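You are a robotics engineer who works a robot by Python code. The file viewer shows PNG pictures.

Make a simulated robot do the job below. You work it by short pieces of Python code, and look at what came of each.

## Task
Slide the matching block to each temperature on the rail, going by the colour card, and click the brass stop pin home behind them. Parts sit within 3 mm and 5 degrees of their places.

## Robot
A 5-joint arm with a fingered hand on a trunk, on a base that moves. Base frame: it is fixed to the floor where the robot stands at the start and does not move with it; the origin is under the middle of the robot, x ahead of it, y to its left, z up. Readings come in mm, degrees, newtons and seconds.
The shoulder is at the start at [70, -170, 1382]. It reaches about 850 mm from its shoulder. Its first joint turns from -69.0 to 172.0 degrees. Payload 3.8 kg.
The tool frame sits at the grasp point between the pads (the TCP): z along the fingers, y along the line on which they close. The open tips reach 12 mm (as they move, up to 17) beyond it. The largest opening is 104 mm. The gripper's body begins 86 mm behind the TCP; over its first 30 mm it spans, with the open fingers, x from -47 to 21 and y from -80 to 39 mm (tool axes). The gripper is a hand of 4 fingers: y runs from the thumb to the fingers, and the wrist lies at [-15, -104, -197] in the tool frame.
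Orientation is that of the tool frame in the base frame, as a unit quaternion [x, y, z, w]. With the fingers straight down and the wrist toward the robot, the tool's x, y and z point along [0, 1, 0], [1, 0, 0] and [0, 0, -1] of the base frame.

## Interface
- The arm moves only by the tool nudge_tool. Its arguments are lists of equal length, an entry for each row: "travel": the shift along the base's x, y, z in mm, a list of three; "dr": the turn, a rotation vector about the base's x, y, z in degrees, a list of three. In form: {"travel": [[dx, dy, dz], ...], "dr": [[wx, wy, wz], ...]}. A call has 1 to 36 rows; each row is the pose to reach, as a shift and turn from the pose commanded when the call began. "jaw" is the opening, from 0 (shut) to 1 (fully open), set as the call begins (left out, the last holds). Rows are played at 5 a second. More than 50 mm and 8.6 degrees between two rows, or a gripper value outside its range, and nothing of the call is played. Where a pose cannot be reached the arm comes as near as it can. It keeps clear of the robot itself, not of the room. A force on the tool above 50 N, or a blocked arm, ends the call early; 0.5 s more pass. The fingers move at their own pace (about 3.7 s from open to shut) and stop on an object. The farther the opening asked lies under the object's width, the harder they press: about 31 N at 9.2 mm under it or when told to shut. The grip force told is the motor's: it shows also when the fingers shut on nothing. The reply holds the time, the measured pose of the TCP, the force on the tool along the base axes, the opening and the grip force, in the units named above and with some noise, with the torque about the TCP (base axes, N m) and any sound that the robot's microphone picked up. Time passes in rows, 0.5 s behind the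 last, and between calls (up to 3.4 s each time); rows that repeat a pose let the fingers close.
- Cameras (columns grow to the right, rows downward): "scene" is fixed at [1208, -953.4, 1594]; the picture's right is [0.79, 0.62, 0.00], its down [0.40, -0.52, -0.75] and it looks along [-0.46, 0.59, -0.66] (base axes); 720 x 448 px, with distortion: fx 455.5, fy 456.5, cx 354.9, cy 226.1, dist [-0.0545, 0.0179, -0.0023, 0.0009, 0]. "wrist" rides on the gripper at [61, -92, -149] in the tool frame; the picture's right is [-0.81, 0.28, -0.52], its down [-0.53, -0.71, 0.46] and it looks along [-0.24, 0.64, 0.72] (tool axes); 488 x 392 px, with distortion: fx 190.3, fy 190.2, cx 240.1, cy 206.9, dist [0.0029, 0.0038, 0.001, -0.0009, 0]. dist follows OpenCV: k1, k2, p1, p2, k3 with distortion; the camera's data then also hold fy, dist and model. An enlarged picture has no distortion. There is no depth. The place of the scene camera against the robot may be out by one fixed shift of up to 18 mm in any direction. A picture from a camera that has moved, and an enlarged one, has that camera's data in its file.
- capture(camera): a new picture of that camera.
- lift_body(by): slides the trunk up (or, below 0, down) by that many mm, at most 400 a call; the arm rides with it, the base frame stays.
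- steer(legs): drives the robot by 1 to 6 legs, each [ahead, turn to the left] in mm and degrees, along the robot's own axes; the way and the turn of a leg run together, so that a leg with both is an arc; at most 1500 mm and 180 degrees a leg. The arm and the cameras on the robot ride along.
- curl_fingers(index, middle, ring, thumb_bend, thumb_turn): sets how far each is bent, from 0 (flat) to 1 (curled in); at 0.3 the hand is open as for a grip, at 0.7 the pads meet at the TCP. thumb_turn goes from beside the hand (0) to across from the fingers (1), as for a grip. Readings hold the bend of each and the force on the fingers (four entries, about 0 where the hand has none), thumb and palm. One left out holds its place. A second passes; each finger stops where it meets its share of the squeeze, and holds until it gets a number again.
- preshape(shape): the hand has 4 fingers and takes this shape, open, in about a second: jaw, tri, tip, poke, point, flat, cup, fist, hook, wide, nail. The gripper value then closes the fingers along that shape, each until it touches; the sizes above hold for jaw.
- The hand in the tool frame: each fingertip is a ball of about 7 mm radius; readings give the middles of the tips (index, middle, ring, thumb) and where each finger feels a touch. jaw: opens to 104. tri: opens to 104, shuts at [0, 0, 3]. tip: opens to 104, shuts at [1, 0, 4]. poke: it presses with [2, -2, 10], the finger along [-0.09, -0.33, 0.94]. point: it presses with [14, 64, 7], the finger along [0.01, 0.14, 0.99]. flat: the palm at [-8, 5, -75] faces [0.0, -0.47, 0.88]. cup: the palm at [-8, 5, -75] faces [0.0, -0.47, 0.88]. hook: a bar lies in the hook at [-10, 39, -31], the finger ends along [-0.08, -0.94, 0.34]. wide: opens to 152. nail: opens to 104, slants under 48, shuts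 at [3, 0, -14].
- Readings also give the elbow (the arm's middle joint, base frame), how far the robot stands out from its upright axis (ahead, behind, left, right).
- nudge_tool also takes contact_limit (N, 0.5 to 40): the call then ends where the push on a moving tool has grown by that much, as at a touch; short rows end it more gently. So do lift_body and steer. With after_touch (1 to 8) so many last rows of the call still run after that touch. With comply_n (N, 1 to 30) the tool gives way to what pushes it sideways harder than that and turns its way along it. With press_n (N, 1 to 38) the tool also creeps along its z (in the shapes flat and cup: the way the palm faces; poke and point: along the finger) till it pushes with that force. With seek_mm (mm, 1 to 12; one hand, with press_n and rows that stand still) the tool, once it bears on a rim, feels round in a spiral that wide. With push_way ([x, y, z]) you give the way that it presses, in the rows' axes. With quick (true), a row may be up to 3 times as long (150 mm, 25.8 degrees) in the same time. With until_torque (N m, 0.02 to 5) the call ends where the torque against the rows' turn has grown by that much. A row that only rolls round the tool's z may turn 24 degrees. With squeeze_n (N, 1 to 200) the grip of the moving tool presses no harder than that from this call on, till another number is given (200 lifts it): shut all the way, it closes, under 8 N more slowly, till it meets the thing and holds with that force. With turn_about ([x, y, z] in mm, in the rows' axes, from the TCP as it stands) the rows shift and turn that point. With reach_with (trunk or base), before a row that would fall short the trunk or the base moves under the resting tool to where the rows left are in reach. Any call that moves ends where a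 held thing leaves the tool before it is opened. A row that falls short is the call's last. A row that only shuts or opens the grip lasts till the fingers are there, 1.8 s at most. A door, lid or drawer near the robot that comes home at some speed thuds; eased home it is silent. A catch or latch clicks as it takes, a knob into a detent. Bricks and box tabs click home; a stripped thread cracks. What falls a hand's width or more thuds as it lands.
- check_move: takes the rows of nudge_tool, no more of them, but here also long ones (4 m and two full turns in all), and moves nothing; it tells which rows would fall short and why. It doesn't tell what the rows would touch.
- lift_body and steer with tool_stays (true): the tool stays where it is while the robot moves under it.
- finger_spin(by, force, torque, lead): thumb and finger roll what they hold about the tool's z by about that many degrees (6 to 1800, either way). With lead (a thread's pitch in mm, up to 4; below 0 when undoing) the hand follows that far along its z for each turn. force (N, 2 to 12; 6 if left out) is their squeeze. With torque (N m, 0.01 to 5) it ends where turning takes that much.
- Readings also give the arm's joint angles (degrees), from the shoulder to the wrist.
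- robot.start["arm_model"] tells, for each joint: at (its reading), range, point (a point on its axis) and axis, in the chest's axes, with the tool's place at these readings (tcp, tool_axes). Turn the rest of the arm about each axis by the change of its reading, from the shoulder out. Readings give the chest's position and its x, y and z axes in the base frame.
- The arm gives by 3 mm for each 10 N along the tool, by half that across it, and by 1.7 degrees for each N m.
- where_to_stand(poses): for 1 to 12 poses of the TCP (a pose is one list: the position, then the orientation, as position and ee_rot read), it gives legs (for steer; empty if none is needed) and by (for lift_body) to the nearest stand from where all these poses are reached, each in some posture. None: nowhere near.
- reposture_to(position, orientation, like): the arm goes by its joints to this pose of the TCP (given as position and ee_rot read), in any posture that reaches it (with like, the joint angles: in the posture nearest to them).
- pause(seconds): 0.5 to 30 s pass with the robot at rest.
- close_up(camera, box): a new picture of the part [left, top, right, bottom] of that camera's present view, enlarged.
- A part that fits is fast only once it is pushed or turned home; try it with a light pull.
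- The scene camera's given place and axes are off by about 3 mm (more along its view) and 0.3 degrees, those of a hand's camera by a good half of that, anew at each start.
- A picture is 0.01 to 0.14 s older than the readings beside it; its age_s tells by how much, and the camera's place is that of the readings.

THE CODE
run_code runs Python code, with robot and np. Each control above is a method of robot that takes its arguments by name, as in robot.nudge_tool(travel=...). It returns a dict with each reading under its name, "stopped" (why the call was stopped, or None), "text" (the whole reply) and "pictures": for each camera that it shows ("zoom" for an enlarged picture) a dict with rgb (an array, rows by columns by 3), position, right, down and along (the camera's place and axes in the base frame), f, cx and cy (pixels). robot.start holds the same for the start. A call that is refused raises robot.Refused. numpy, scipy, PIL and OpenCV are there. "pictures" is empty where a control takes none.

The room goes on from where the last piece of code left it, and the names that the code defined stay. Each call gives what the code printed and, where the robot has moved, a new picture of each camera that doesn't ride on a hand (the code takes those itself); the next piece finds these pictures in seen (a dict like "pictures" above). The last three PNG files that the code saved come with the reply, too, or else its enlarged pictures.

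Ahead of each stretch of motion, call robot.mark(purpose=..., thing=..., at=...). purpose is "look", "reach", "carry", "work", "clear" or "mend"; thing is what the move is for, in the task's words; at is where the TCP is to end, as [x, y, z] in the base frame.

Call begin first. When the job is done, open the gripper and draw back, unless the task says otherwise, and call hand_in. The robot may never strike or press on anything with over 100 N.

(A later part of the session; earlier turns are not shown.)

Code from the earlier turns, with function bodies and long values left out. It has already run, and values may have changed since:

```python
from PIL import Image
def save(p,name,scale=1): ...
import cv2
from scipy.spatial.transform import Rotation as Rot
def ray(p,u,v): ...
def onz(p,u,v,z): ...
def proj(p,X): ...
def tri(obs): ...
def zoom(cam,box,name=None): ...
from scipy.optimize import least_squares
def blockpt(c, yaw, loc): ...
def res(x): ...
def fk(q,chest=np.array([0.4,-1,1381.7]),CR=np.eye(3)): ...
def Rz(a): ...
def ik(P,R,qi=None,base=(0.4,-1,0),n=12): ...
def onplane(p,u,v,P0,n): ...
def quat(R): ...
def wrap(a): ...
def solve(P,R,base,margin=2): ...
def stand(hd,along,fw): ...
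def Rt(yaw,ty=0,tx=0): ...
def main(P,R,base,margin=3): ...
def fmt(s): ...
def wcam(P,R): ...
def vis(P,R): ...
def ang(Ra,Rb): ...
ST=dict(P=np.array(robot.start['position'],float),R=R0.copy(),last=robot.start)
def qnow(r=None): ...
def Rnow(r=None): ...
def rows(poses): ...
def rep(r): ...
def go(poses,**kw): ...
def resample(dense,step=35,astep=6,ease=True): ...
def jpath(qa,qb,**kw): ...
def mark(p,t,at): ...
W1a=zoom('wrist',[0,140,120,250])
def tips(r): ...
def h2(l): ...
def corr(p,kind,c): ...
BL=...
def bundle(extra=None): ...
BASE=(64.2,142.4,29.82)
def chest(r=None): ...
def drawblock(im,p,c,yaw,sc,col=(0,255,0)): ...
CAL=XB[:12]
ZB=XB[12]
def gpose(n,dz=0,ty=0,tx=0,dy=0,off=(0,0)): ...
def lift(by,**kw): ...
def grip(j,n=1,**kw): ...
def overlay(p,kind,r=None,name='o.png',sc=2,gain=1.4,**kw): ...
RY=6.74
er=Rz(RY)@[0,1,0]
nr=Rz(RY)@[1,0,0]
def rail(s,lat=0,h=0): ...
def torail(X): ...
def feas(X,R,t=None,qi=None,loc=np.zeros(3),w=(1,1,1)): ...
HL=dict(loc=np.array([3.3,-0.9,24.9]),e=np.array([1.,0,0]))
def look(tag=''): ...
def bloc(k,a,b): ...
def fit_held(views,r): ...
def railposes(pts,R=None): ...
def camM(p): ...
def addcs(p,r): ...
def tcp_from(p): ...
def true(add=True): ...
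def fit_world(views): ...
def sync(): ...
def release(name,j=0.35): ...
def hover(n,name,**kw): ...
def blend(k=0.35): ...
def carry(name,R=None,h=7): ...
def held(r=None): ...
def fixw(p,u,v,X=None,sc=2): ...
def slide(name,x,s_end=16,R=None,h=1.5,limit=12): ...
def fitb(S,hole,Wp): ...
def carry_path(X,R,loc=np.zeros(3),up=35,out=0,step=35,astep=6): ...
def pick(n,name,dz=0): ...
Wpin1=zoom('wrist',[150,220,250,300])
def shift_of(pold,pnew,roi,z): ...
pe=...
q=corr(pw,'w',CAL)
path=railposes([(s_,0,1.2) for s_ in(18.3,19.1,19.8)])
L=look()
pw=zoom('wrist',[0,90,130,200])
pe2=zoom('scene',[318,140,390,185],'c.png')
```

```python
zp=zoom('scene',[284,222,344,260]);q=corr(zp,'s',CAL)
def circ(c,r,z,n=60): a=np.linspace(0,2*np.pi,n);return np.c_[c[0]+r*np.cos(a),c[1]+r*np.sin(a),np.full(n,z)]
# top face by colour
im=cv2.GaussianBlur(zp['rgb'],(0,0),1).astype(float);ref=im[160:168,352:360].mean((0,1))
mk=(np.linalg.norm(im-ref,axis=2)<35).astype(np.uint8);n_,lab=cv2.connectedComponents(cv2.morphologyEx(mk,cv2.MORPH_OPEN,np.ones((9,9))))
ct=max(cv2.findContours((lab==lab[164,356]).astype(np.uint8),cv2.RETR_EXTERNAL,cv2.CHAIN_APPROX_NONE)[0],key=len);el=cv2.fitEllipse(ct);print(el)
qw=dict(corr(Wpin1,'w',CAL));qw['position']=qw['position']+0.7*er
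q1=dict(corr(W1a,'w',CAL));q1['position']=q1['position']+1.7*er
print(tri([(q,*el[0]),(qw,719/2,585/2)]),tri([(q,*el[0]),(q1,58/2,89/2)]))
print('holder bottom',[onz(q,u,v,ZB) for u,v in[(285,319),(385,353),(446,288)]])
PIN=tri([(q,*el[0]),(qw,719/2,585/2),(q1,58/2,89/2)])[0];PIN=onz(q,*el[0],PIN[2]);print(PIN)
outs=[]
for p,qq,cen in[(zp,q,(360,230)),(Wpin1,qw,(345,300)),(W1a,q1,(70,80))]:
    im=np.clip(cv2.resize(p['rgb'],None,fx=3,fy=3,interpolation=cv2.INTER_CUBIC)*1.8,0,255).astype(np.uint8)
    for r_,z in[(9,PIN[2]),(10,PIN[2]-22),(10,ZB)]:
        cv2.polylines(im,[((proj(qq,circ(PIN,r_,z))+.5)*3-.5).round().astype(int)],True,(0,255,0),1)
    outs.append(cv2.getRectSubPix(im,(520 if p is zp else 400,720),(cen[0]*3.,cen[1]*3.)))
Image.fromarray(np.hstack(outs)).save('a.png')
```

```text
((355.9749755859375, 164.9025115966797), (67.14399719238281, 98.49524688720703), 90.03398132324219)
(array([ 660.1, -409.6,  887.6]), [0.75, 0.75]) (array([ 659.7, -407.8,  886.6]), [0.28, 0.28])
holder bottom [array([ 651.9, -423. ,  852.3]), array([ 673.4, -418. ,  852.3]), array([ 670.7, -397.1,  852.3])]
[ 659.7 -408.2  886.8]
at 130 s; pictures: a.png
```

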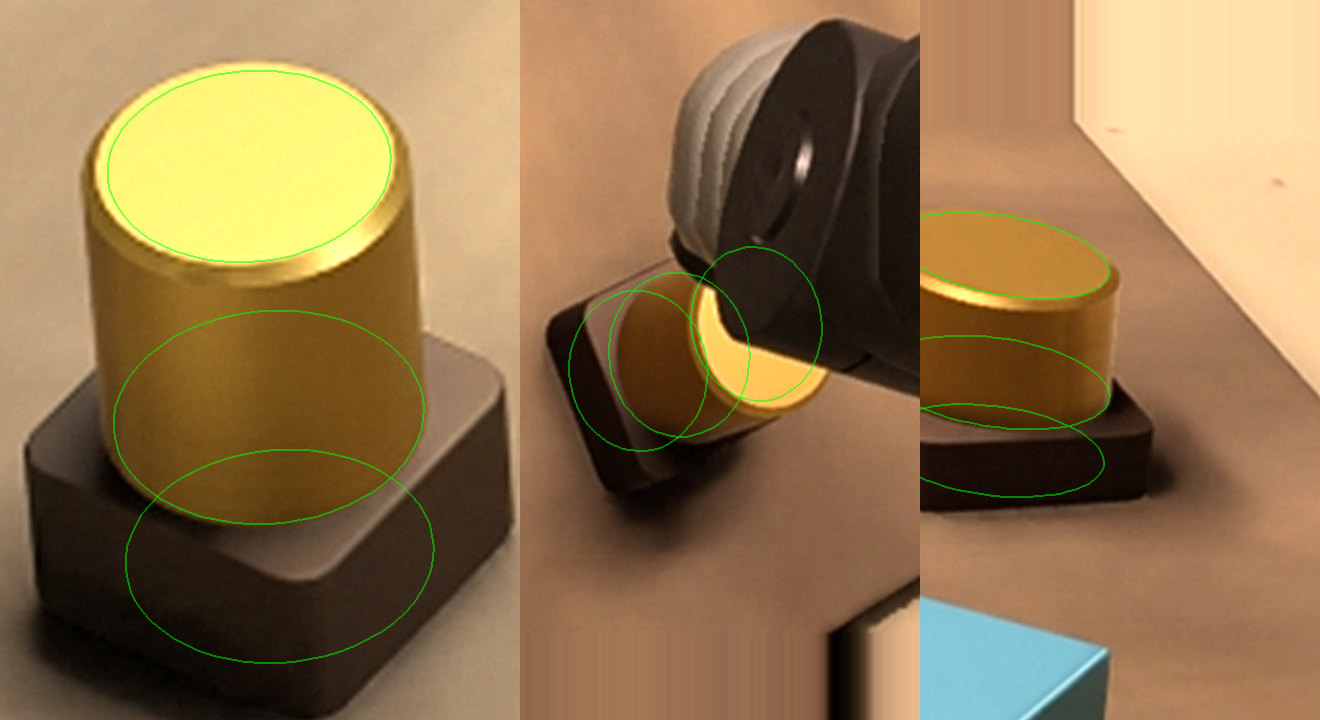

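```python
BL.pop('grey');PIN=np.array([660.0,-408.8,887.0])
release('grey block');blend()
p,R,_=feas(ST['P']+np.array([3,-4,22]),ST['R']);p2,R2,_=feas(ST['P']+np.array([14,-20,45]),ST['R'])
mark('clear','grey block',p2);r=go([(p,R),(p2,R2)])
Rg=Rt(RY);Pg=PIN-[0,0,6.5]-Rg@np.array([0.5,-0.7,3.5])
mark('reach','brass stop pin',Pg)
r=robot.preshape(shape='tip');rep(r);print(r['fingertips']);blend()
m=main(Pg,Rg,BASE,1);print(Pg,fmt(m))
path=carry_path(Pg+[0,0,ST['t']-m[0]],Rg,up=0,step=22,astep=6)
c=robot.check_move(**rows(path));print(c['text'],len(path))
if 'every row' in c['text']:
    r=go(path,jaw=0.34);print(r['fingertips']);blend()
    Wp=zoom('wrist',[140,190,280,320]);overlay(Wp,'w',r,'b.png',pts=[PIN])
    zoom('scene',[288,140,408,225],'a.png')
```

```text
t 132.5 stop None pos [550.4, -237.8, 892.5] err [-0.8 -1.5 -1. ] rerr [-0.2 -0.2 -0. ] F [0.1, 0.2, 0.3] gap 36.3 0.0 ff [0.1, 0.0, 0.0, 0.1, 0.0, 0.0] q [-49.6  64.9  80.7  -5.7  83.1] chest [64.8, 141.2, 1438.9] {'mean force': [0.38, -0.62, -0.49], "joints allow a turn about the tool's z of": [20.0, 0.0]}
  blend [-0.4 -0.8 -0.8] [-0.2 -0.2 -0.1]
t 133.5 stop None pos [564.2, -254.9, 938.6] err [-0.9  1.7  0.4] rerr [ 0.   0.  -0.1] F [-1.2, 0.0, 0.3] gap 36.6 0.1 ff [0.0, 0.0, 0.1, 0.0, 0.0, 0.0] q [-62.1  82.6  75.7  10.2 103.6] chest [62.8, 141.6, 1437.5] {"joints allow a turn about the tool's z of": [0.0, 0.0]}
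t 134.4 stop None pos [564.9, -254.1, 938.3] err [-0.2  2.5  0.1] rerr [ 0.   0.1 -0.3] F [0.8, -0.5, -0.3] gap 91.5 0.0 ff [0.0, 0.0, 0.0, 0.1, 0.0, 0.1] q [-62.1  82.5  75.8  10.1 103.5] chest [65.0, 142.2, 1438.2] {}
[[0.5, 58.5, 2.0], [-9.1, -4.8, -44.5], [-25.6, -6.6, -56.4], [-0.3, -57.8, 1.8]]
  blend [0.  2.3 0. ] [-0.  -0.  -0.2]
[ 660.8 -409.2  884. ] (-128, [-54, 86, 38, 38, 104], 0.47)
  max dq 0.4 end tilt err 0.0
every row is in reach
fingertips at the last pose, as now bent (base frame): [[718.0, -400.0, 1063.0], [658.0, -417.0, 1112.0], [657.0, -434.0, 1121.0], [602.0, -415.0, 1063.0]] 13
t 138.7 stop None pos [660.6, -409.1, 1064.8] err [-0.2  0.1 -0.9] rerr [-0.2  0.2  0.3] F [-0.3, 0.0, 0.8] gap 34.6 0.0 ff [0.0, 0.0, 0.1, 0.1, 0.1, 0.0] q [-54.4  85.7  38.7  37.7 104.2] chest [65.0, 142.3, 1438.2] {"joints allow a turn about the tool's z of": [0.0, 0.0]}
[[0.6, 24.0, 3.7], [-9.2, -4.9, -47.5], [-24.8, -6.9, -55.5], [-0.3, -25.8, 3.2]]
  blend [ 0.2  0.7 -0.6] [-0.2  0.2  0.3]
at 139 s; pictures: scene, b.png, a.png
```

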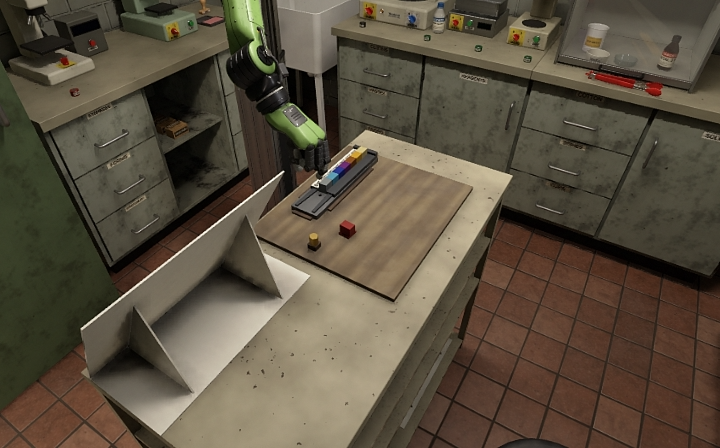

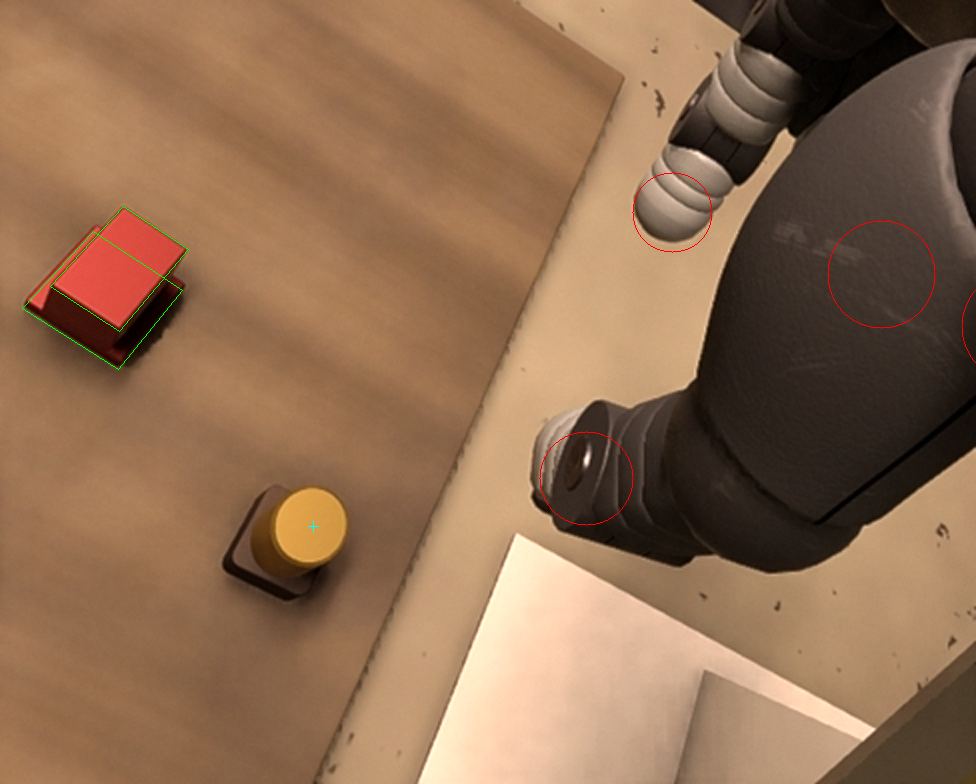

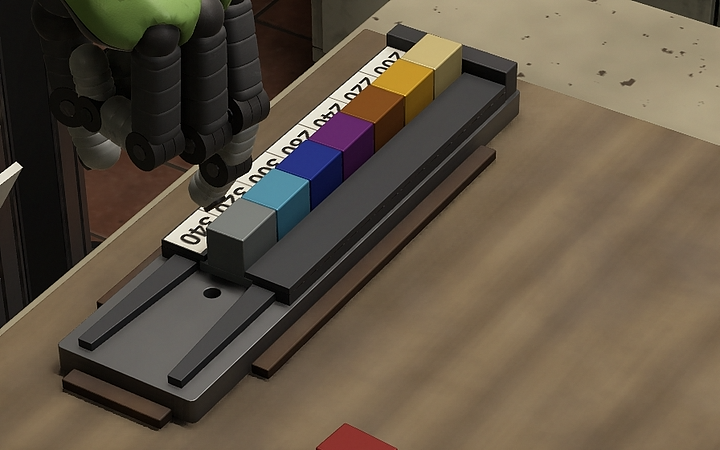

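```python
mark('reach','brass stop pin',Pg)
r=lift(Pg[2]-ST['P'][2]);blend()
Wp=zoom('wrist',[190,190,290,290]);overlay(Wp,'w',r,'b.png',pts=[PIN],blocks=False)
Sp=zoom('scene',[284,216,344,254]);overlay(Sp,'s',r,'a.png',sc=1.4,gain=2.2,pts=[PIN],blocks=False)
print(ST['R'].T@(PIN-ST['P']))
```

```text
t 141.1 stop None pos [660.4, -408.7, 884.1] err [-0.4  0.3  0.1] rerr [0.1 0.3 0.2] F [-0.2, -0.3, 0.2] gap 34.6 0.1 ff [0.1, 0.0, 0.0, 0.0, 0.1, 0.0] q [-54.5  85.9  38.3  38.2 104.3] chest [64.5, 141.2, 1255.0] {}
  trunk -127.59008210551332 -125.0
  blend [-0.3  0.8  0.1] [0.  0.2 0.2]
[-0.  -0.7 -3. ]
at 141 s; pictures: scene, b.png, a.png
```

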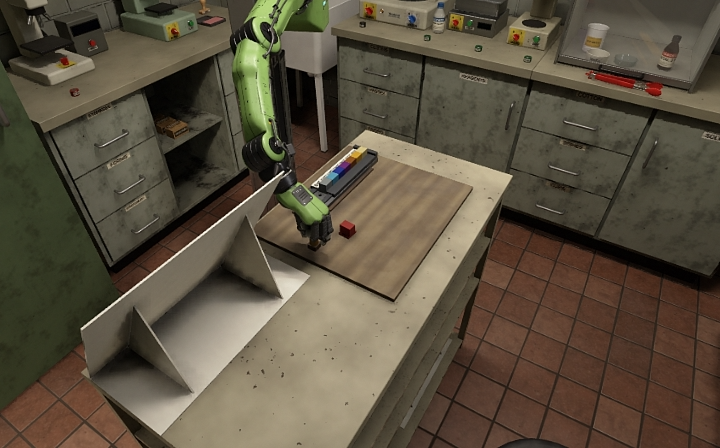

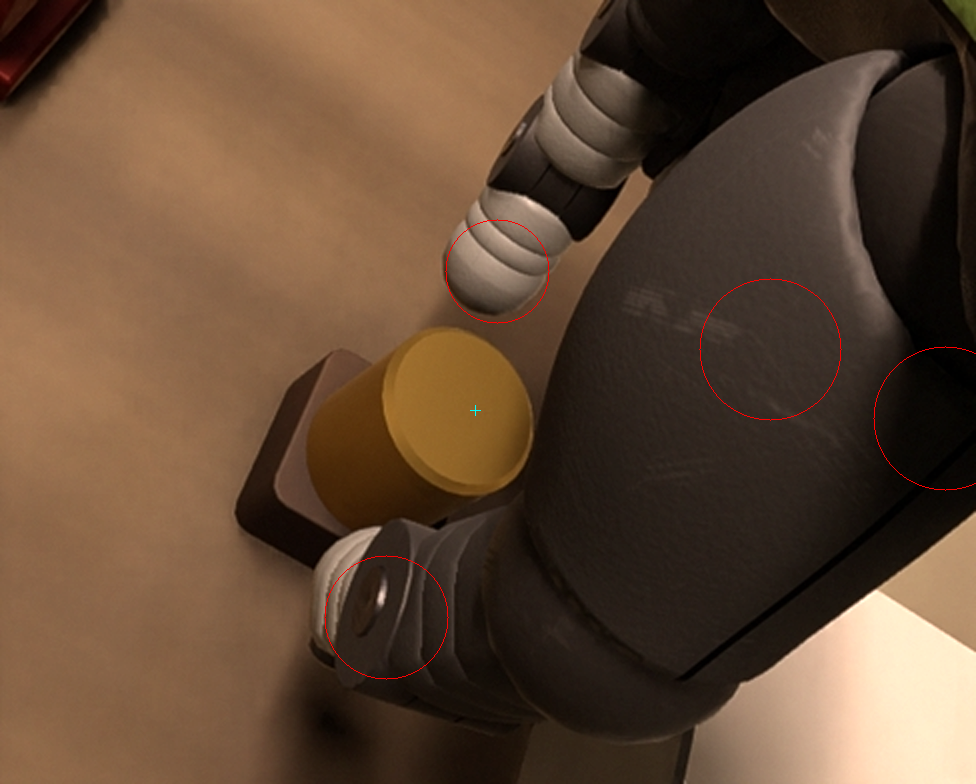

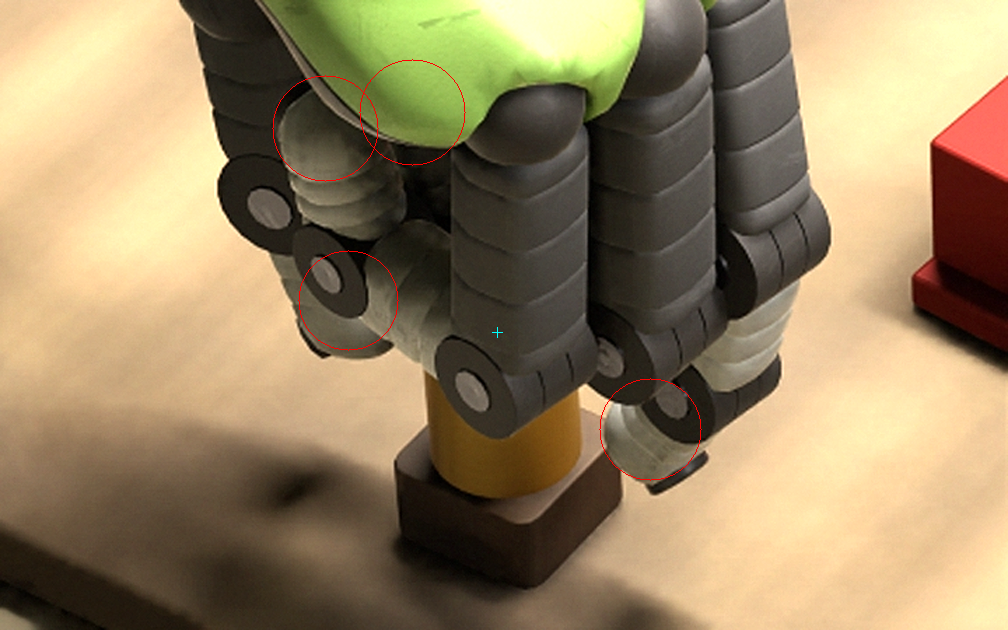

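```python
ST['t']=-125.5
r=grip(0.0,squeeze_n=11);print(r['fingertips'])
HL['loc']=np.array([0.3,-0.8,31.]);HL['e']=np.array([1.,0,0])
if 13<r['finger_gap']<23:
    Rp=Rt(RY);tr=main(rail(-11.1,0,0)-Rp@HL['loc'],Rp,BASE)[0];print('trunk at rim',tr)
    mark('carry','brass stop pin',rail(-11.1,0,5)-Rp@HL['loc'])
    r=lift(tr+5-ST['t']);blend()
    if not r['stopped']:
        path=carry_path(rail(-12,0,5),Rp,HL['loc'],up=55,step=38,astep=7);print(np.array([torail(p+Rr@HL['loc']) for p,Rr in path]).round().tolist())
        c=robot.check_move(**rows(path));print(c['text'][:200])
        if 'every row' in c['text']: r=go(path);blend()
def lookpin():
    tipc=ST['P']+ST['R']@HL['loc'];print('tip',torail(tipc))
    pts=[rail(-11.1),tipc,tipc-ST['R'][:,2]*34]
    S=zoom('scene',[292,176,352,214]);overlay(S,'s',None,'a.png',sc=1.4,gain=2.4,blocks=False,pts=pts)
    W=zoom('wrist',[190,200,280,280]);overlay(W,'w',None,'b.png',sc=2,gain=1.5,blocks=False,pts=pts)
    return S,W
L=lookpin()
```

```text
t 142.6 stop None pos [662.0, -407.0, 883.2] err [ 1.3  1.7 -0.8] rerr [0.1 0.2 0.1] F [-0.7, -1.1, 0.8] gap 14.4 10.6 ff [10.0, 0.0, 0.0, 0.1, 10.7, 0.0] q [-54.5  85.8  38.5  38.  104.2] chest [65.2, 142.1, 1256.0] {'mean force': [-0.35, 0.18, -0.04], 'touch': [[-0.2, 10.6, 4.0], None, None, [-0.1, -10.4, 3.4]], "joints allow a turn about the tool's z of": [0.0, 0.0]}
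[[1.2, 15.0, 3.5], [-9.3, -2.2, -51.9], [-25.1, -7.1, -60.2], [0.2, -14.8, 3.5]]
trunk at rim 60.58956025620851
t 145.1 stop None pos [659.6, -406.5, 1074.5] err [-1.1  2.2 -0.6] rerr [-0.  -0.1 -0.1] F [0.3, -0.2, -0.9] gap 14.1 11.3 ff [10.2, 0.1, 0.0, 0.1, 10.5, 0.0] q [-54.3  85.6  39.   37.3 104.2] chest [64.7, 142.4, 1449.0] {'touch': [[0.0, 11.8, 3.3], None, None, [0.5, -9.7, 2.6]]}
  trunk 65.5895602562085 66.0
  blend [-1.6  1.8 -0.1] [-0.  -0.  -0.1]
  max dq 0.6 end tilt err 0.0
[[-153.0, 83.0, 169.0], [-133.0, 71.0, 152.0], [-108.0, 57.0, 130.0], [-84.0, 43.0, 108.0], [-62.0, 31.0, 86.0], [-41.0, 18.0, 61.0], [-22.0, 7.0, 36.0], [-13.0, 1.0, 15.0], [-12.0, -0.0, 5.0]]
every row is in reach
fingertips at the last pose, as now bent (base frame): [[570.0, -265.0, 898.0], [554.0, -277.0, 960.0], [553.0, -295.0, 966.0], [540.0, -270.0, 898.0]]
t 147.4 stop None pos [554.9, -267.4, 901.7] err [ 0.9  0.5 -0.2] rerr [-0.1 -0.   0.2] F [0.0, 0.7, -0.3] gap 14.2 10.8 ff [9.9, 0.0, 0.0, 0.0, 10.0, 0.0] q [-48.4  64.2  73.8   1.   82. ] chest [66.0, 141.2, 1448.0] {'touch': [[0.7, 10.8, 3.7], None, None, [1.4, -10.2, 2.6]], "joints allow a turn about the tool's z of": [0.0, 0.0]}
  blend [ 1.3  0.6 -0.5] [-0.  -0.   0.1]
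tip [-11.9   0.5   4.8]
at 147 s; pictures: scene, a.png, b.png
```

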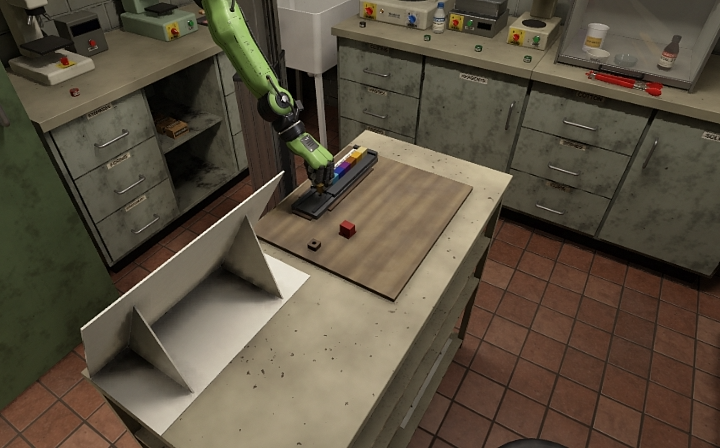

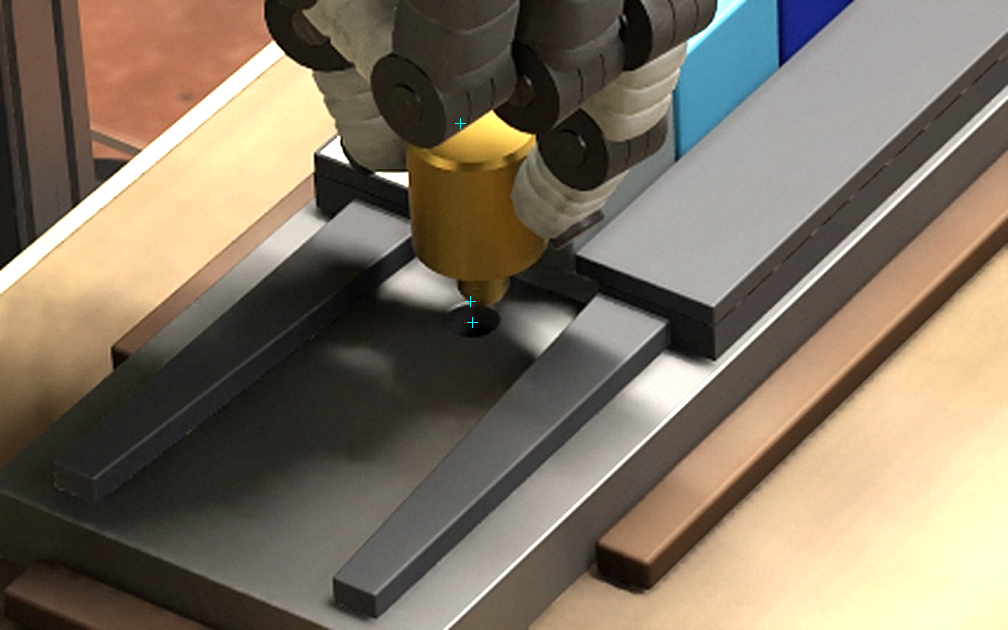

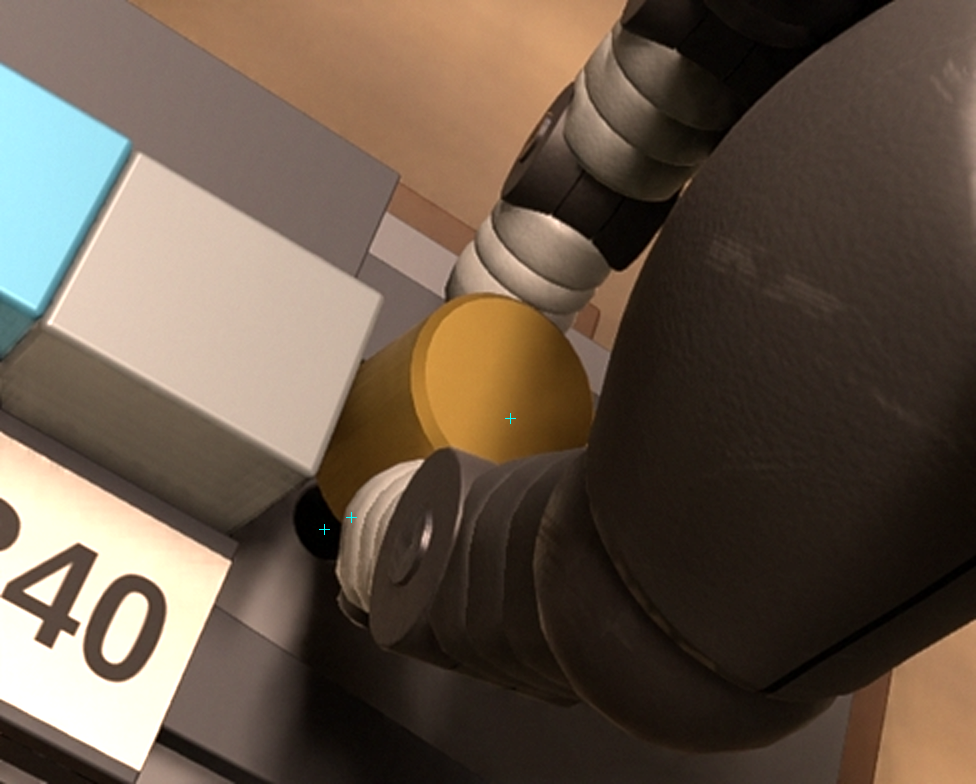

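```python
def px(u,v,sc): return ((u+.5)/sc-.5,(v+.5)/sc-.5)
qs=corr(L[0],'s',CAL)
HOLE=onz(qs,*px(473,320,1.4),865.7);print('hole',torail(HOLE))
LRo=onz(qs,*px(715,308,1.4),876.2);LRi=onz(qs,*px(577,254,1.4),876.2);print(torail(LRo),torail(LRi))
LLi=np.array([540.0,-258.7,876.1])+(LRo-np.array([589.4,-252.9,876.2]))
def regw(p,obs,sc=2):
    q=corr(p,'w',CAL)
    def r(d):
        qq=dict(q);qq['position']=q['position']+d
        return np.r_[np.concatenate([proj(qq,X)[0]-px(u,v,sc) for X,u,v in obs]),d/1.0]
    s=least_squares(r,np.zeros(3));print('reg',s.x,s.fun);qq=dict(q);qq['position']=q['position']+s.x;return qq
qw=regw(L[1],[(LRo,400,176),(LLi,236,541),(HOLE,326,521)])
TOP,e=tri([(qs,*px(470,121,1.4)),(qw,*px(509,388,2))]);print('top',torail(TOP),e)
def showpin(TOP,ax,qs,qw,L):
    outs=[];ax=np.array(ax,float)/np.linalg.norm(ax)
    for p,qq,cen in[(L[0],qs,(337,150)),(L[1],qw,(220,215))]:
        im=np.clip(cv2.resize(p['rgb'],None,fx=4,fy=4,interpolation=cv2.INTER_CUBIC)*(3.2 if qq is qs else 1.8),0,255).astype(np.uint8)
        for r_,d in[(9.4,0),(10.4,22),(3.9,32),(2.7,34)]:
            c=TOP+ax*d;cv2.polylines(im,[((proj(qq,circ(c,r_,c[2]))+.5)*4-.5).round().astype(int)],True,(0,255,0),1)
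        cv2.polylines(im,[((proj(qq,circ(HOLE,4.3,HOLE[2]))+.5)*4-.5).round().astype(int)],True,(0,255,255),1)
        outs.append(cv2.getRectSubPix(im,(480 if qq is qs else 660,800),(cen[0]*4.,cen[1]*4.)))
    Image.fromarray(np.hstack(outs)).save('a.png')
showpin(TOP,[0,0,-1],qs,qw,L)
```

```text
hole [-10.3  -0.3  -0.2]
[ 0.7 37.9 10.3] [ 1.  12.1 10.3]
reg [-1.2  0.5  0. ] [-0.9 -1.4  1.2  0.4 -0.7  1.  -1.2  0.5  0. ]
top [-10.4   1.8  38.9] [0.33, 0.33]
at 147 s; pictures: a.png
```

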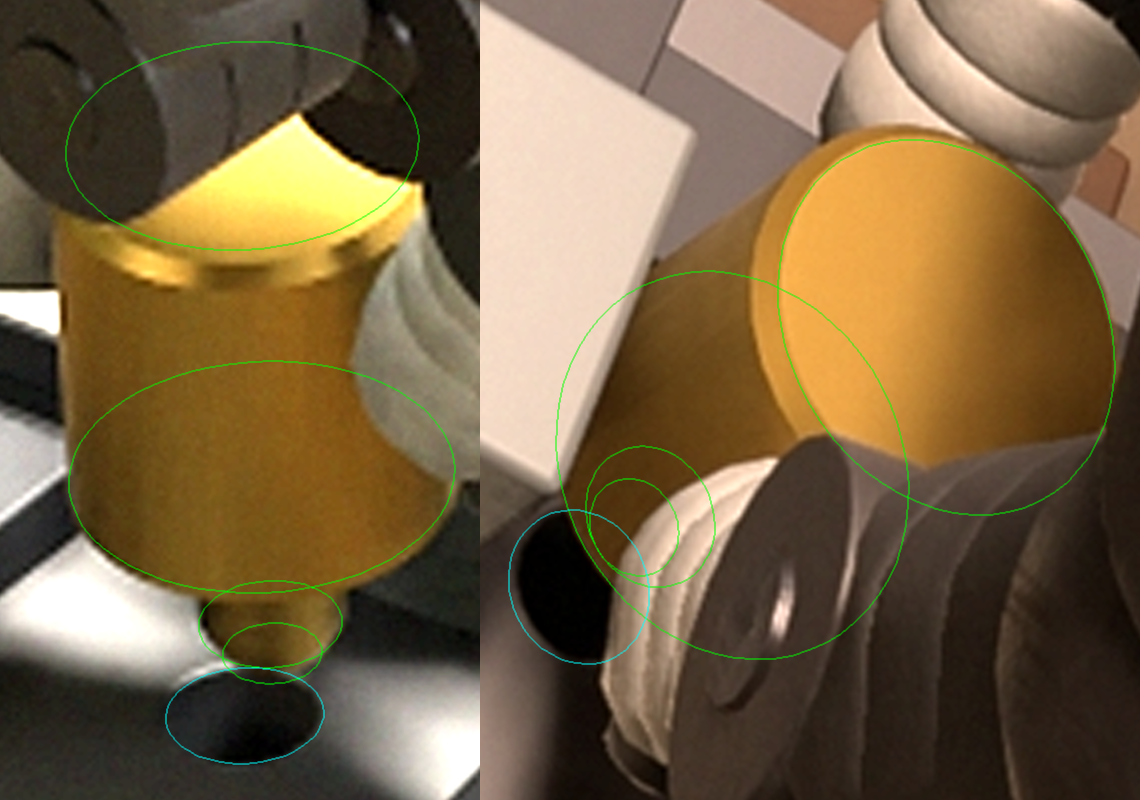

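```python
TOP,e=tri([(qs,*px(470,125.5,1.4)),(qw,*px(509,388,2))]);print('top',torail(TOP),e)
tip=TOP-[0,0,32];HL['loc']=ST['R'].T@(tip-ST['P']);print(HL['loc'],tip-HOLE)
path=[feas(HOLE+[0,0,h],Rt(RY),loc=HL['loc'])[:2] for h in(4,2)]
mark('carry','brass stop pin',path[-1][0]);r=go(path)
Lold=L;L=lookpin()
```

```text
top [-10.6   2.1  38.4] [0.43, 0.43]
[ 1.5  0.8 29.4] [ 2.4 -0.   6.6]
t 148.3 stop None pos [552.2, -267.7, 896.9] err [ 0.4 -0.  -0.2] rerr [ 0.3 -0.1  0.1] F [-0.2, -0.8, -0.4] gap 14.2 11.3 ff [9.9, 0.1, 0.0, 0.1, 10.0, 0.0] q [-47.5  62.9  72.9   1.9  80.8] chest [65.8, 140.9, 1448.0] {'touch': [[1.0, 10.8, 3.8], None, None, [1.2, -9.4, 2.6]], "joints allow a turn about the tool's z of": [0.0, 0.0]}
tip [-10.3  -0.3   1.8]
at 148 s; pictures: scene, a.png, b.png
```

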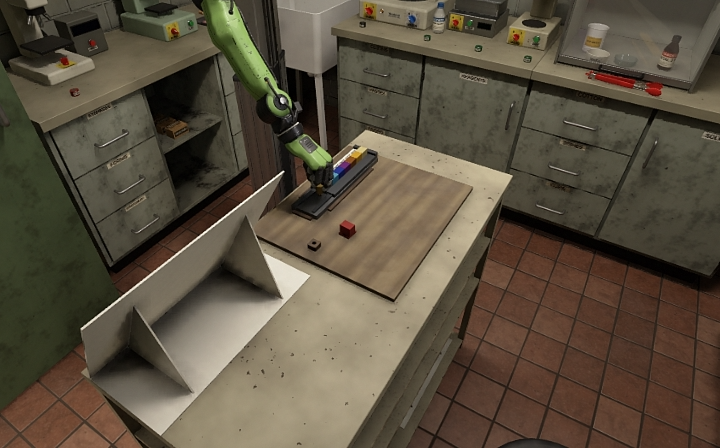

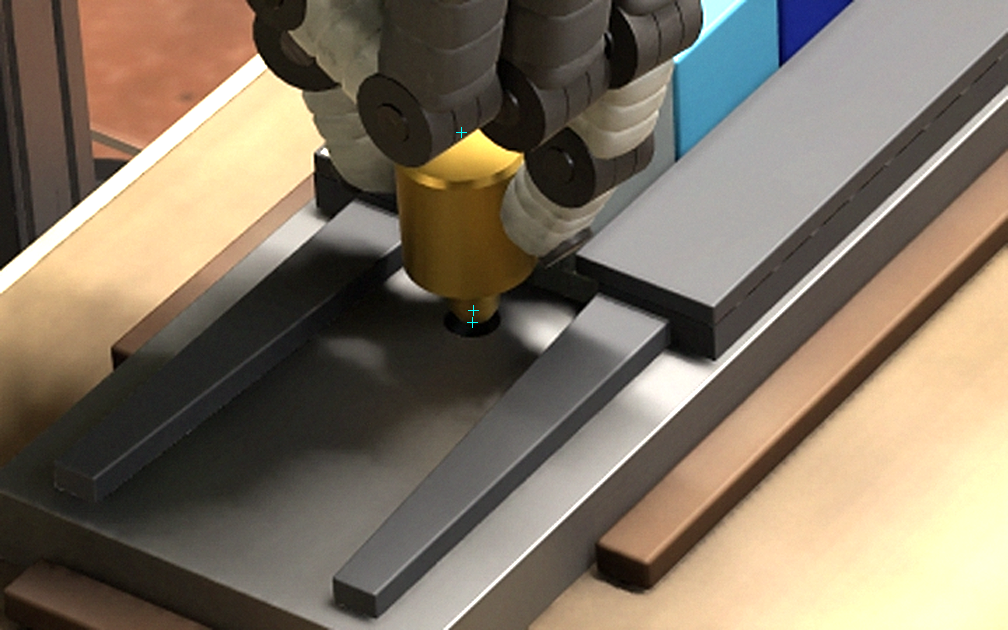

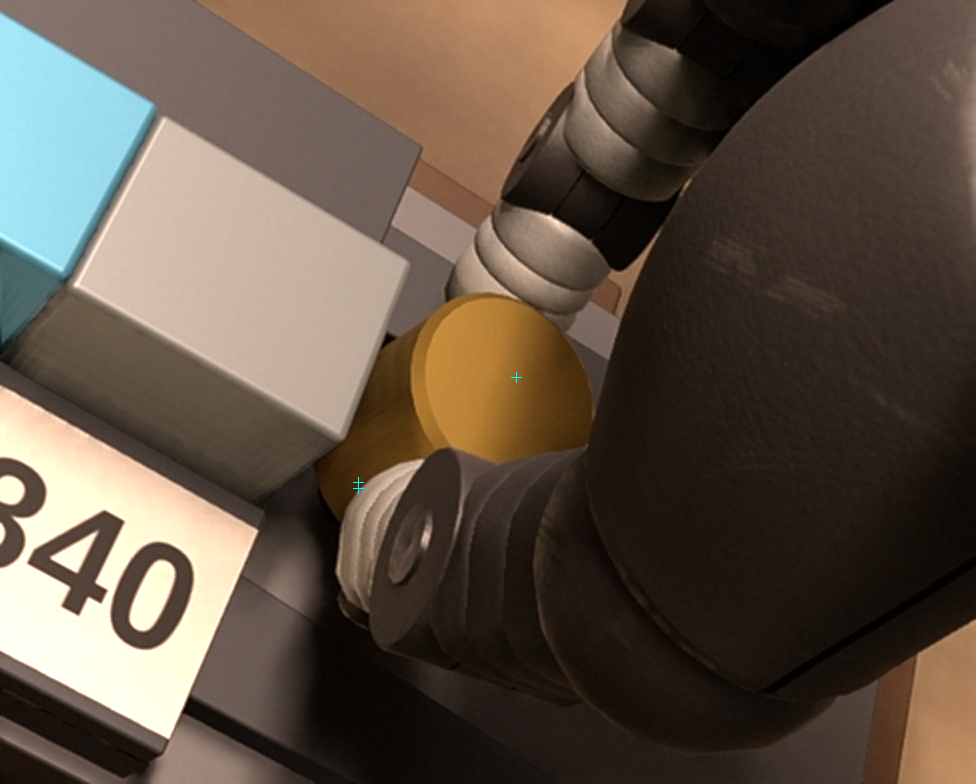

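```python
qs=corr(L[0],'s',CAL);qw=regw(L[1],[(LRo,422,148),(LLi,263,511)])
TOP,e=tri([(qs,*px(460.5,144,1.4)),(qw,*px(509,388,2))]);tip=TOP+ST['R'][:,2]*32;print('top',torail(TOP),e,'tip-hole',tip-HOLE)
off=np.r_[0.5*((tip-HOLE)[:2]+0.5*np.array([.79,.62])),0]
assert np.linalg.norm(off)<1
path=[feas(HOLE-off+[0,0,h],Rt(RY),loc=HL['loc'],w=(2,2,0.7))[:2] for h in(0.5,-1,-3,-5,-7,-9,-10.5,-12,-13.5)]
print([Rot.from_matrix(Rt(RY).T@R).as_rotvec(degrees=True) for p,R in path[::4]])
mark('work','brass stop pin',path[-1][0]);r=go(path,contact_limit=11);print(r['text'])
L=lookpin()
```

```text
reg [0.6 0.5 0.6] [-0.8 -0.8  0.7  0.5  0.6  0.5  0.6]
top [-10.6  -0.1  34. ] [0.3, 0.3] tip-hole [ 0.5 -0.3  2.2]
[array([-0.5, -0.1,  0.7]), array([-1.3, -0.4,  1.8]), array([-1.9, -0.5,  2.8])]
t 150.6 stop stopped in row 9: the force on the tool changed by as much as was asked; the commanded pose now lies on the row's line, as far along as the tool got pos [552.8, -267.8, 886.9] err [0. 0. 0.] rerr [0. 0. 0.] F [-0.4, 0.4, -0.8] gap 14.2 11.1 ff [10.9, 0.0, 0.0, 0.0, 11.3, 0.1] q [-44.9  59.9  71.6   0.3  79. ] chest [65.5, 141.3, 1447.8] {'touch': [[0.2, 11.2, 3.9], None, None, [0.6, -9.9, 2.9]], "joints allow a turn about the tool's z of": [0.0, 0.0], 'stopped in row 9': "the force on the tool changed by as much as was asked; the commanded pose now lies on the row's line, as far along as the tool got"}
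time: 150.6
position: [552.8, -267.8, 886.9]
ee_rot: [0.679, 0.734, 0.011, 0.01]
force: [-0.4, 0.4, -0.8]
torque: [-0.01, 0.02, -0.02]
finger_gap: 14.2
gripper_force: 11.1
shape: tip
bend: [0.63, 1.0, 1.0, 0.65, 1.0]
finger forces: [10.9, 0.0, 0.0, 0.0, 11.3, 0.1]
fingertips: [[1.2, 15.0, 3.5], [-8.9, -2.0, -59.2], [-25.8, -4.3, -66.6], [1.1, -16.3, 3.2]]
touch: [[0.2, 11.2, 3.9], -, -, [0.6, -9.9, 2.9]]
joint angles: [-44.9, 59.9, 0.0, 71.6, 0.0, 0.3, 79.0]
elbow: [271.2, -275.3, 1306.7]
joints allow a turn about the tool's z of: [0.0, 0.0]
trunk travel left (down, up): [-900.0, 40.0]
robot x, y, heading: [65.9, 143.7, 29.7]
stands out: [272.0, 272.0, 309.0, 652.0]
chest position: [65.5, 141.3, 1447.8]
chest axes: [[0.8675, 0.4975, 0.0001], [-0.4975, 0.8675, 0.0001], [0.0, -0.0001, 1.0]]
stopped in row 9: the force on the tool changed by as much as was asked; the commanded pose now lies on the row's line, as far along as the tool got
tip [-10.6   1.3  -8.4]
at 151 s; pictures: scene, a.png, b.png
```

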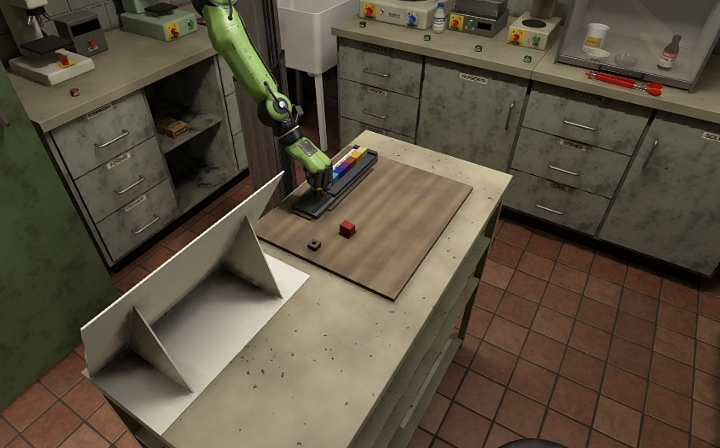

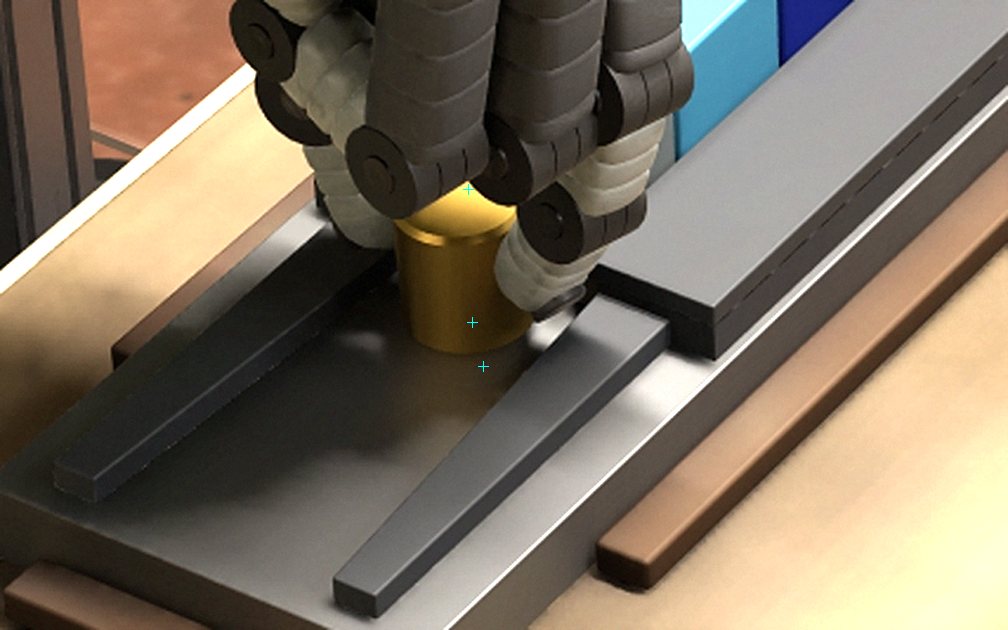

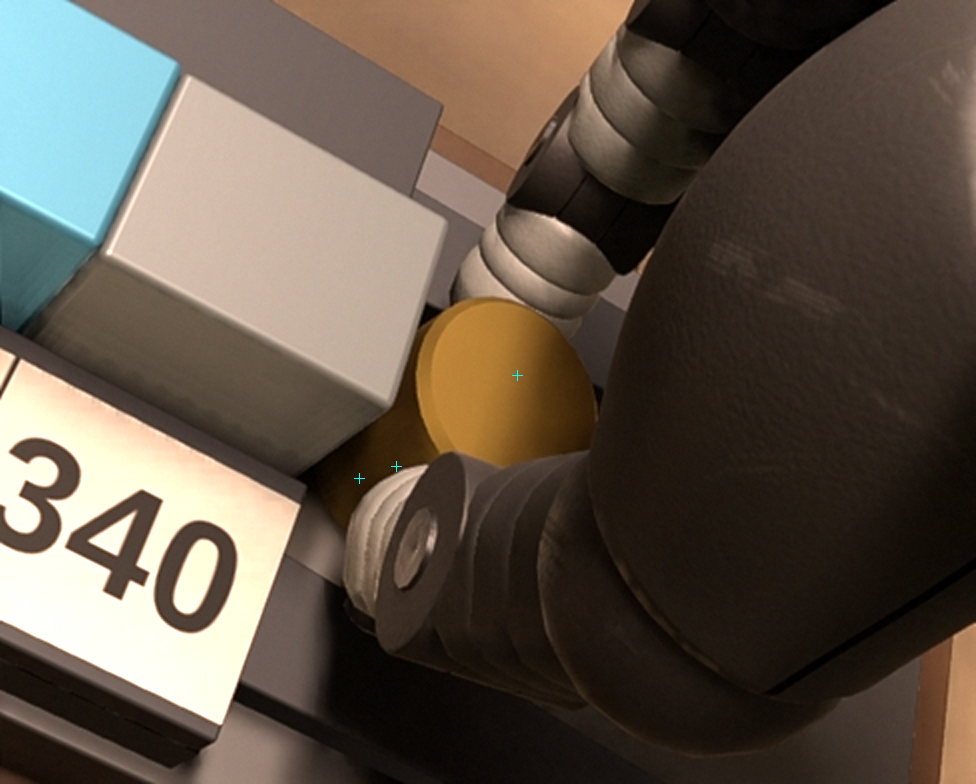

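```python
qs=corr(L[0],'s',CAL);qw=regw(L[1],[(LRo,443,105),(LLi,305,485)])
TOP,e=tri([(qs,*px(458,199.5,1.4)),(qw,*px(514,392,2))]);print('top',torail(TOP),e,TOP-HOLE)
outs=[]
im=np.clip(cv2.resize(L[0]['rgb'],None,fx=4,fy=4,interpolation=cv2.INTER_CUBIC)*4.5,0,255).astype(np.uint8)
outs.append(cv2.getRectSubPix(im,(600,720),(337*4.,190*4.)))
for r_,z in[(10.4,0),(9.4,22)]: cv2.polylines(im,[((proj(qs,circ(HOLE,r_,HOLE[2]+z))+.5)*4-.5).round().astype(int)],True,(0,255,0),1)
outs.append(cv2.getRectSubPix(im,(600,720),(337*4.,190*4.)))
Image.fromarray(np.hstack(outs)).save('a.png')
```

```text
reg [ 0.3 -0.1  0.1] [-0.6 -0.2  0.6  0.1  0.3 -0.1  0.1]
top [-11.7  -0.4  24.1] [0.26, 0.26] [ 0.1 -1.4 24.3]
at 151 s; pictures: a.png
```

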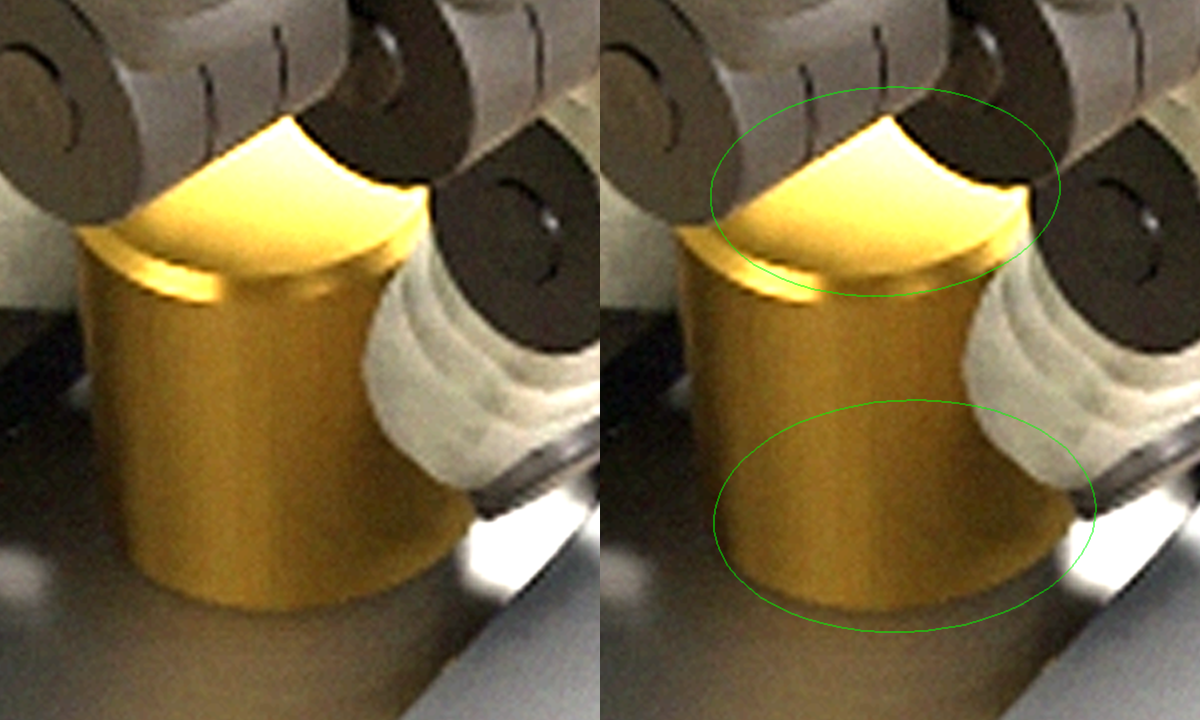

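```python
sync()
p,R,_=feas(ST['P']+er*1.0,ST['R'])
mark('work','brass stop pin',p-[0,0,2.3])
r=go([(p,R)],jaw=0.0,squeeze_n=24);print(r['fingertips'])
if r['finger_gap']>9:
    r=lift(-11,contact_limit=26);print(r['text'])
L=lookpin()
```

```text
t 151.8 stop None pos [553.1, -266.8, 887.7] err [ 1.4 -0.2  0.9] rerr [-0.1 -0.2  0. ] F [-1.3, 2.2, -0.4] gap 12.4 23.8 ff [23.2, 0.0, 0.0, 0.0, 24.7, 0.0] q [-44.7  59.7  71.7   0.2  78.8] chest [65.5, 141.4, 1448.0] {'touch': [[0.4, 9.3, 4.6], None, None, [-0.6, -10.0, 2.4]], "joints allow a turn about the tool's z of": [0.0, 0.0]}
[[1.1, 14.0, 3.0], [-8.9, -2.0, -59.2], [-25.8, -4.3, -66.6], [-1.1, -15.1, 3.3]]
t 153.5 stop the force on the tool changed by as much as was asked; the commanded pose is now the measured one pos [553.8, -266.9, 883.5] err [ 2.1 -0.3  6.7] rerr [-0.3  0.2  0. ] F [-3.3, 1.6, 7.0] gap 13.4 24.0 ff [23.3, 0.0, 0.1, 0.0, 26.5, 0.0] q [-45.8  61.3  72.7  -0.4  80.4] chest [61.6, 143.2, 1436.8] {'touch': [[0.1, 10.4, 4.2], None, None, [0.7, -11.9, 2.8]], 'heard': 'snap'}
  trunk 55.5895602562085 56.0
time: 153.5
position: [553.8, -266.9, 883.5]
ee_rot: [0.679, 0.734, 0.007, 0.01]
force: [-3.3, 1.6, 7.0]
torque: [-0.01, 0.07, 0.0]
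finger_gap: 13.4
gripper_force: 24.0
shape: tip
bend: [0.65, 1.0, 1.0, 0.63, 1.0]
finger forces: [23.3, 0.0, 0.1, 0.0, 26.5, 0.0]
fingertips: [[1.3, 12.1, 4.7], [-9.1, -3.4, -58.4], [-25.8, -4.3, -66.6], [0.0, -16.1, 3.0]]
touch: [[0.1, 10.4, 4.2], -, -, [0.7, -11.9, 2.8]]
joint angles: [-45.8, 61.3, 0.0, 72.7, 0.0, -0.4, 80.4]
elbow: [276.0, -276.8, 1303.4]
trunk travel left (down, up): [-890.0, 50.0]
robot x, y, heading: [65.9, 143.7, 29.7]
stands out: [272.0, 272.0, 309.0, 652.0]
chest position: [61.6, 143.2, 1436.8]
chest axes: [[0.8675, 0.4975, 0.0011], [-0.4975, 0.8675, -0.0016], [-0.0018, 0.0008, 1.0]]
heard: snap
stopped: the force on the tool changed by as much as was asked; the commanded pose is now the measured one
tip [ -9.2   0.3 -18.5]
at 153 s; pictures: scene, a.png, b.png
```

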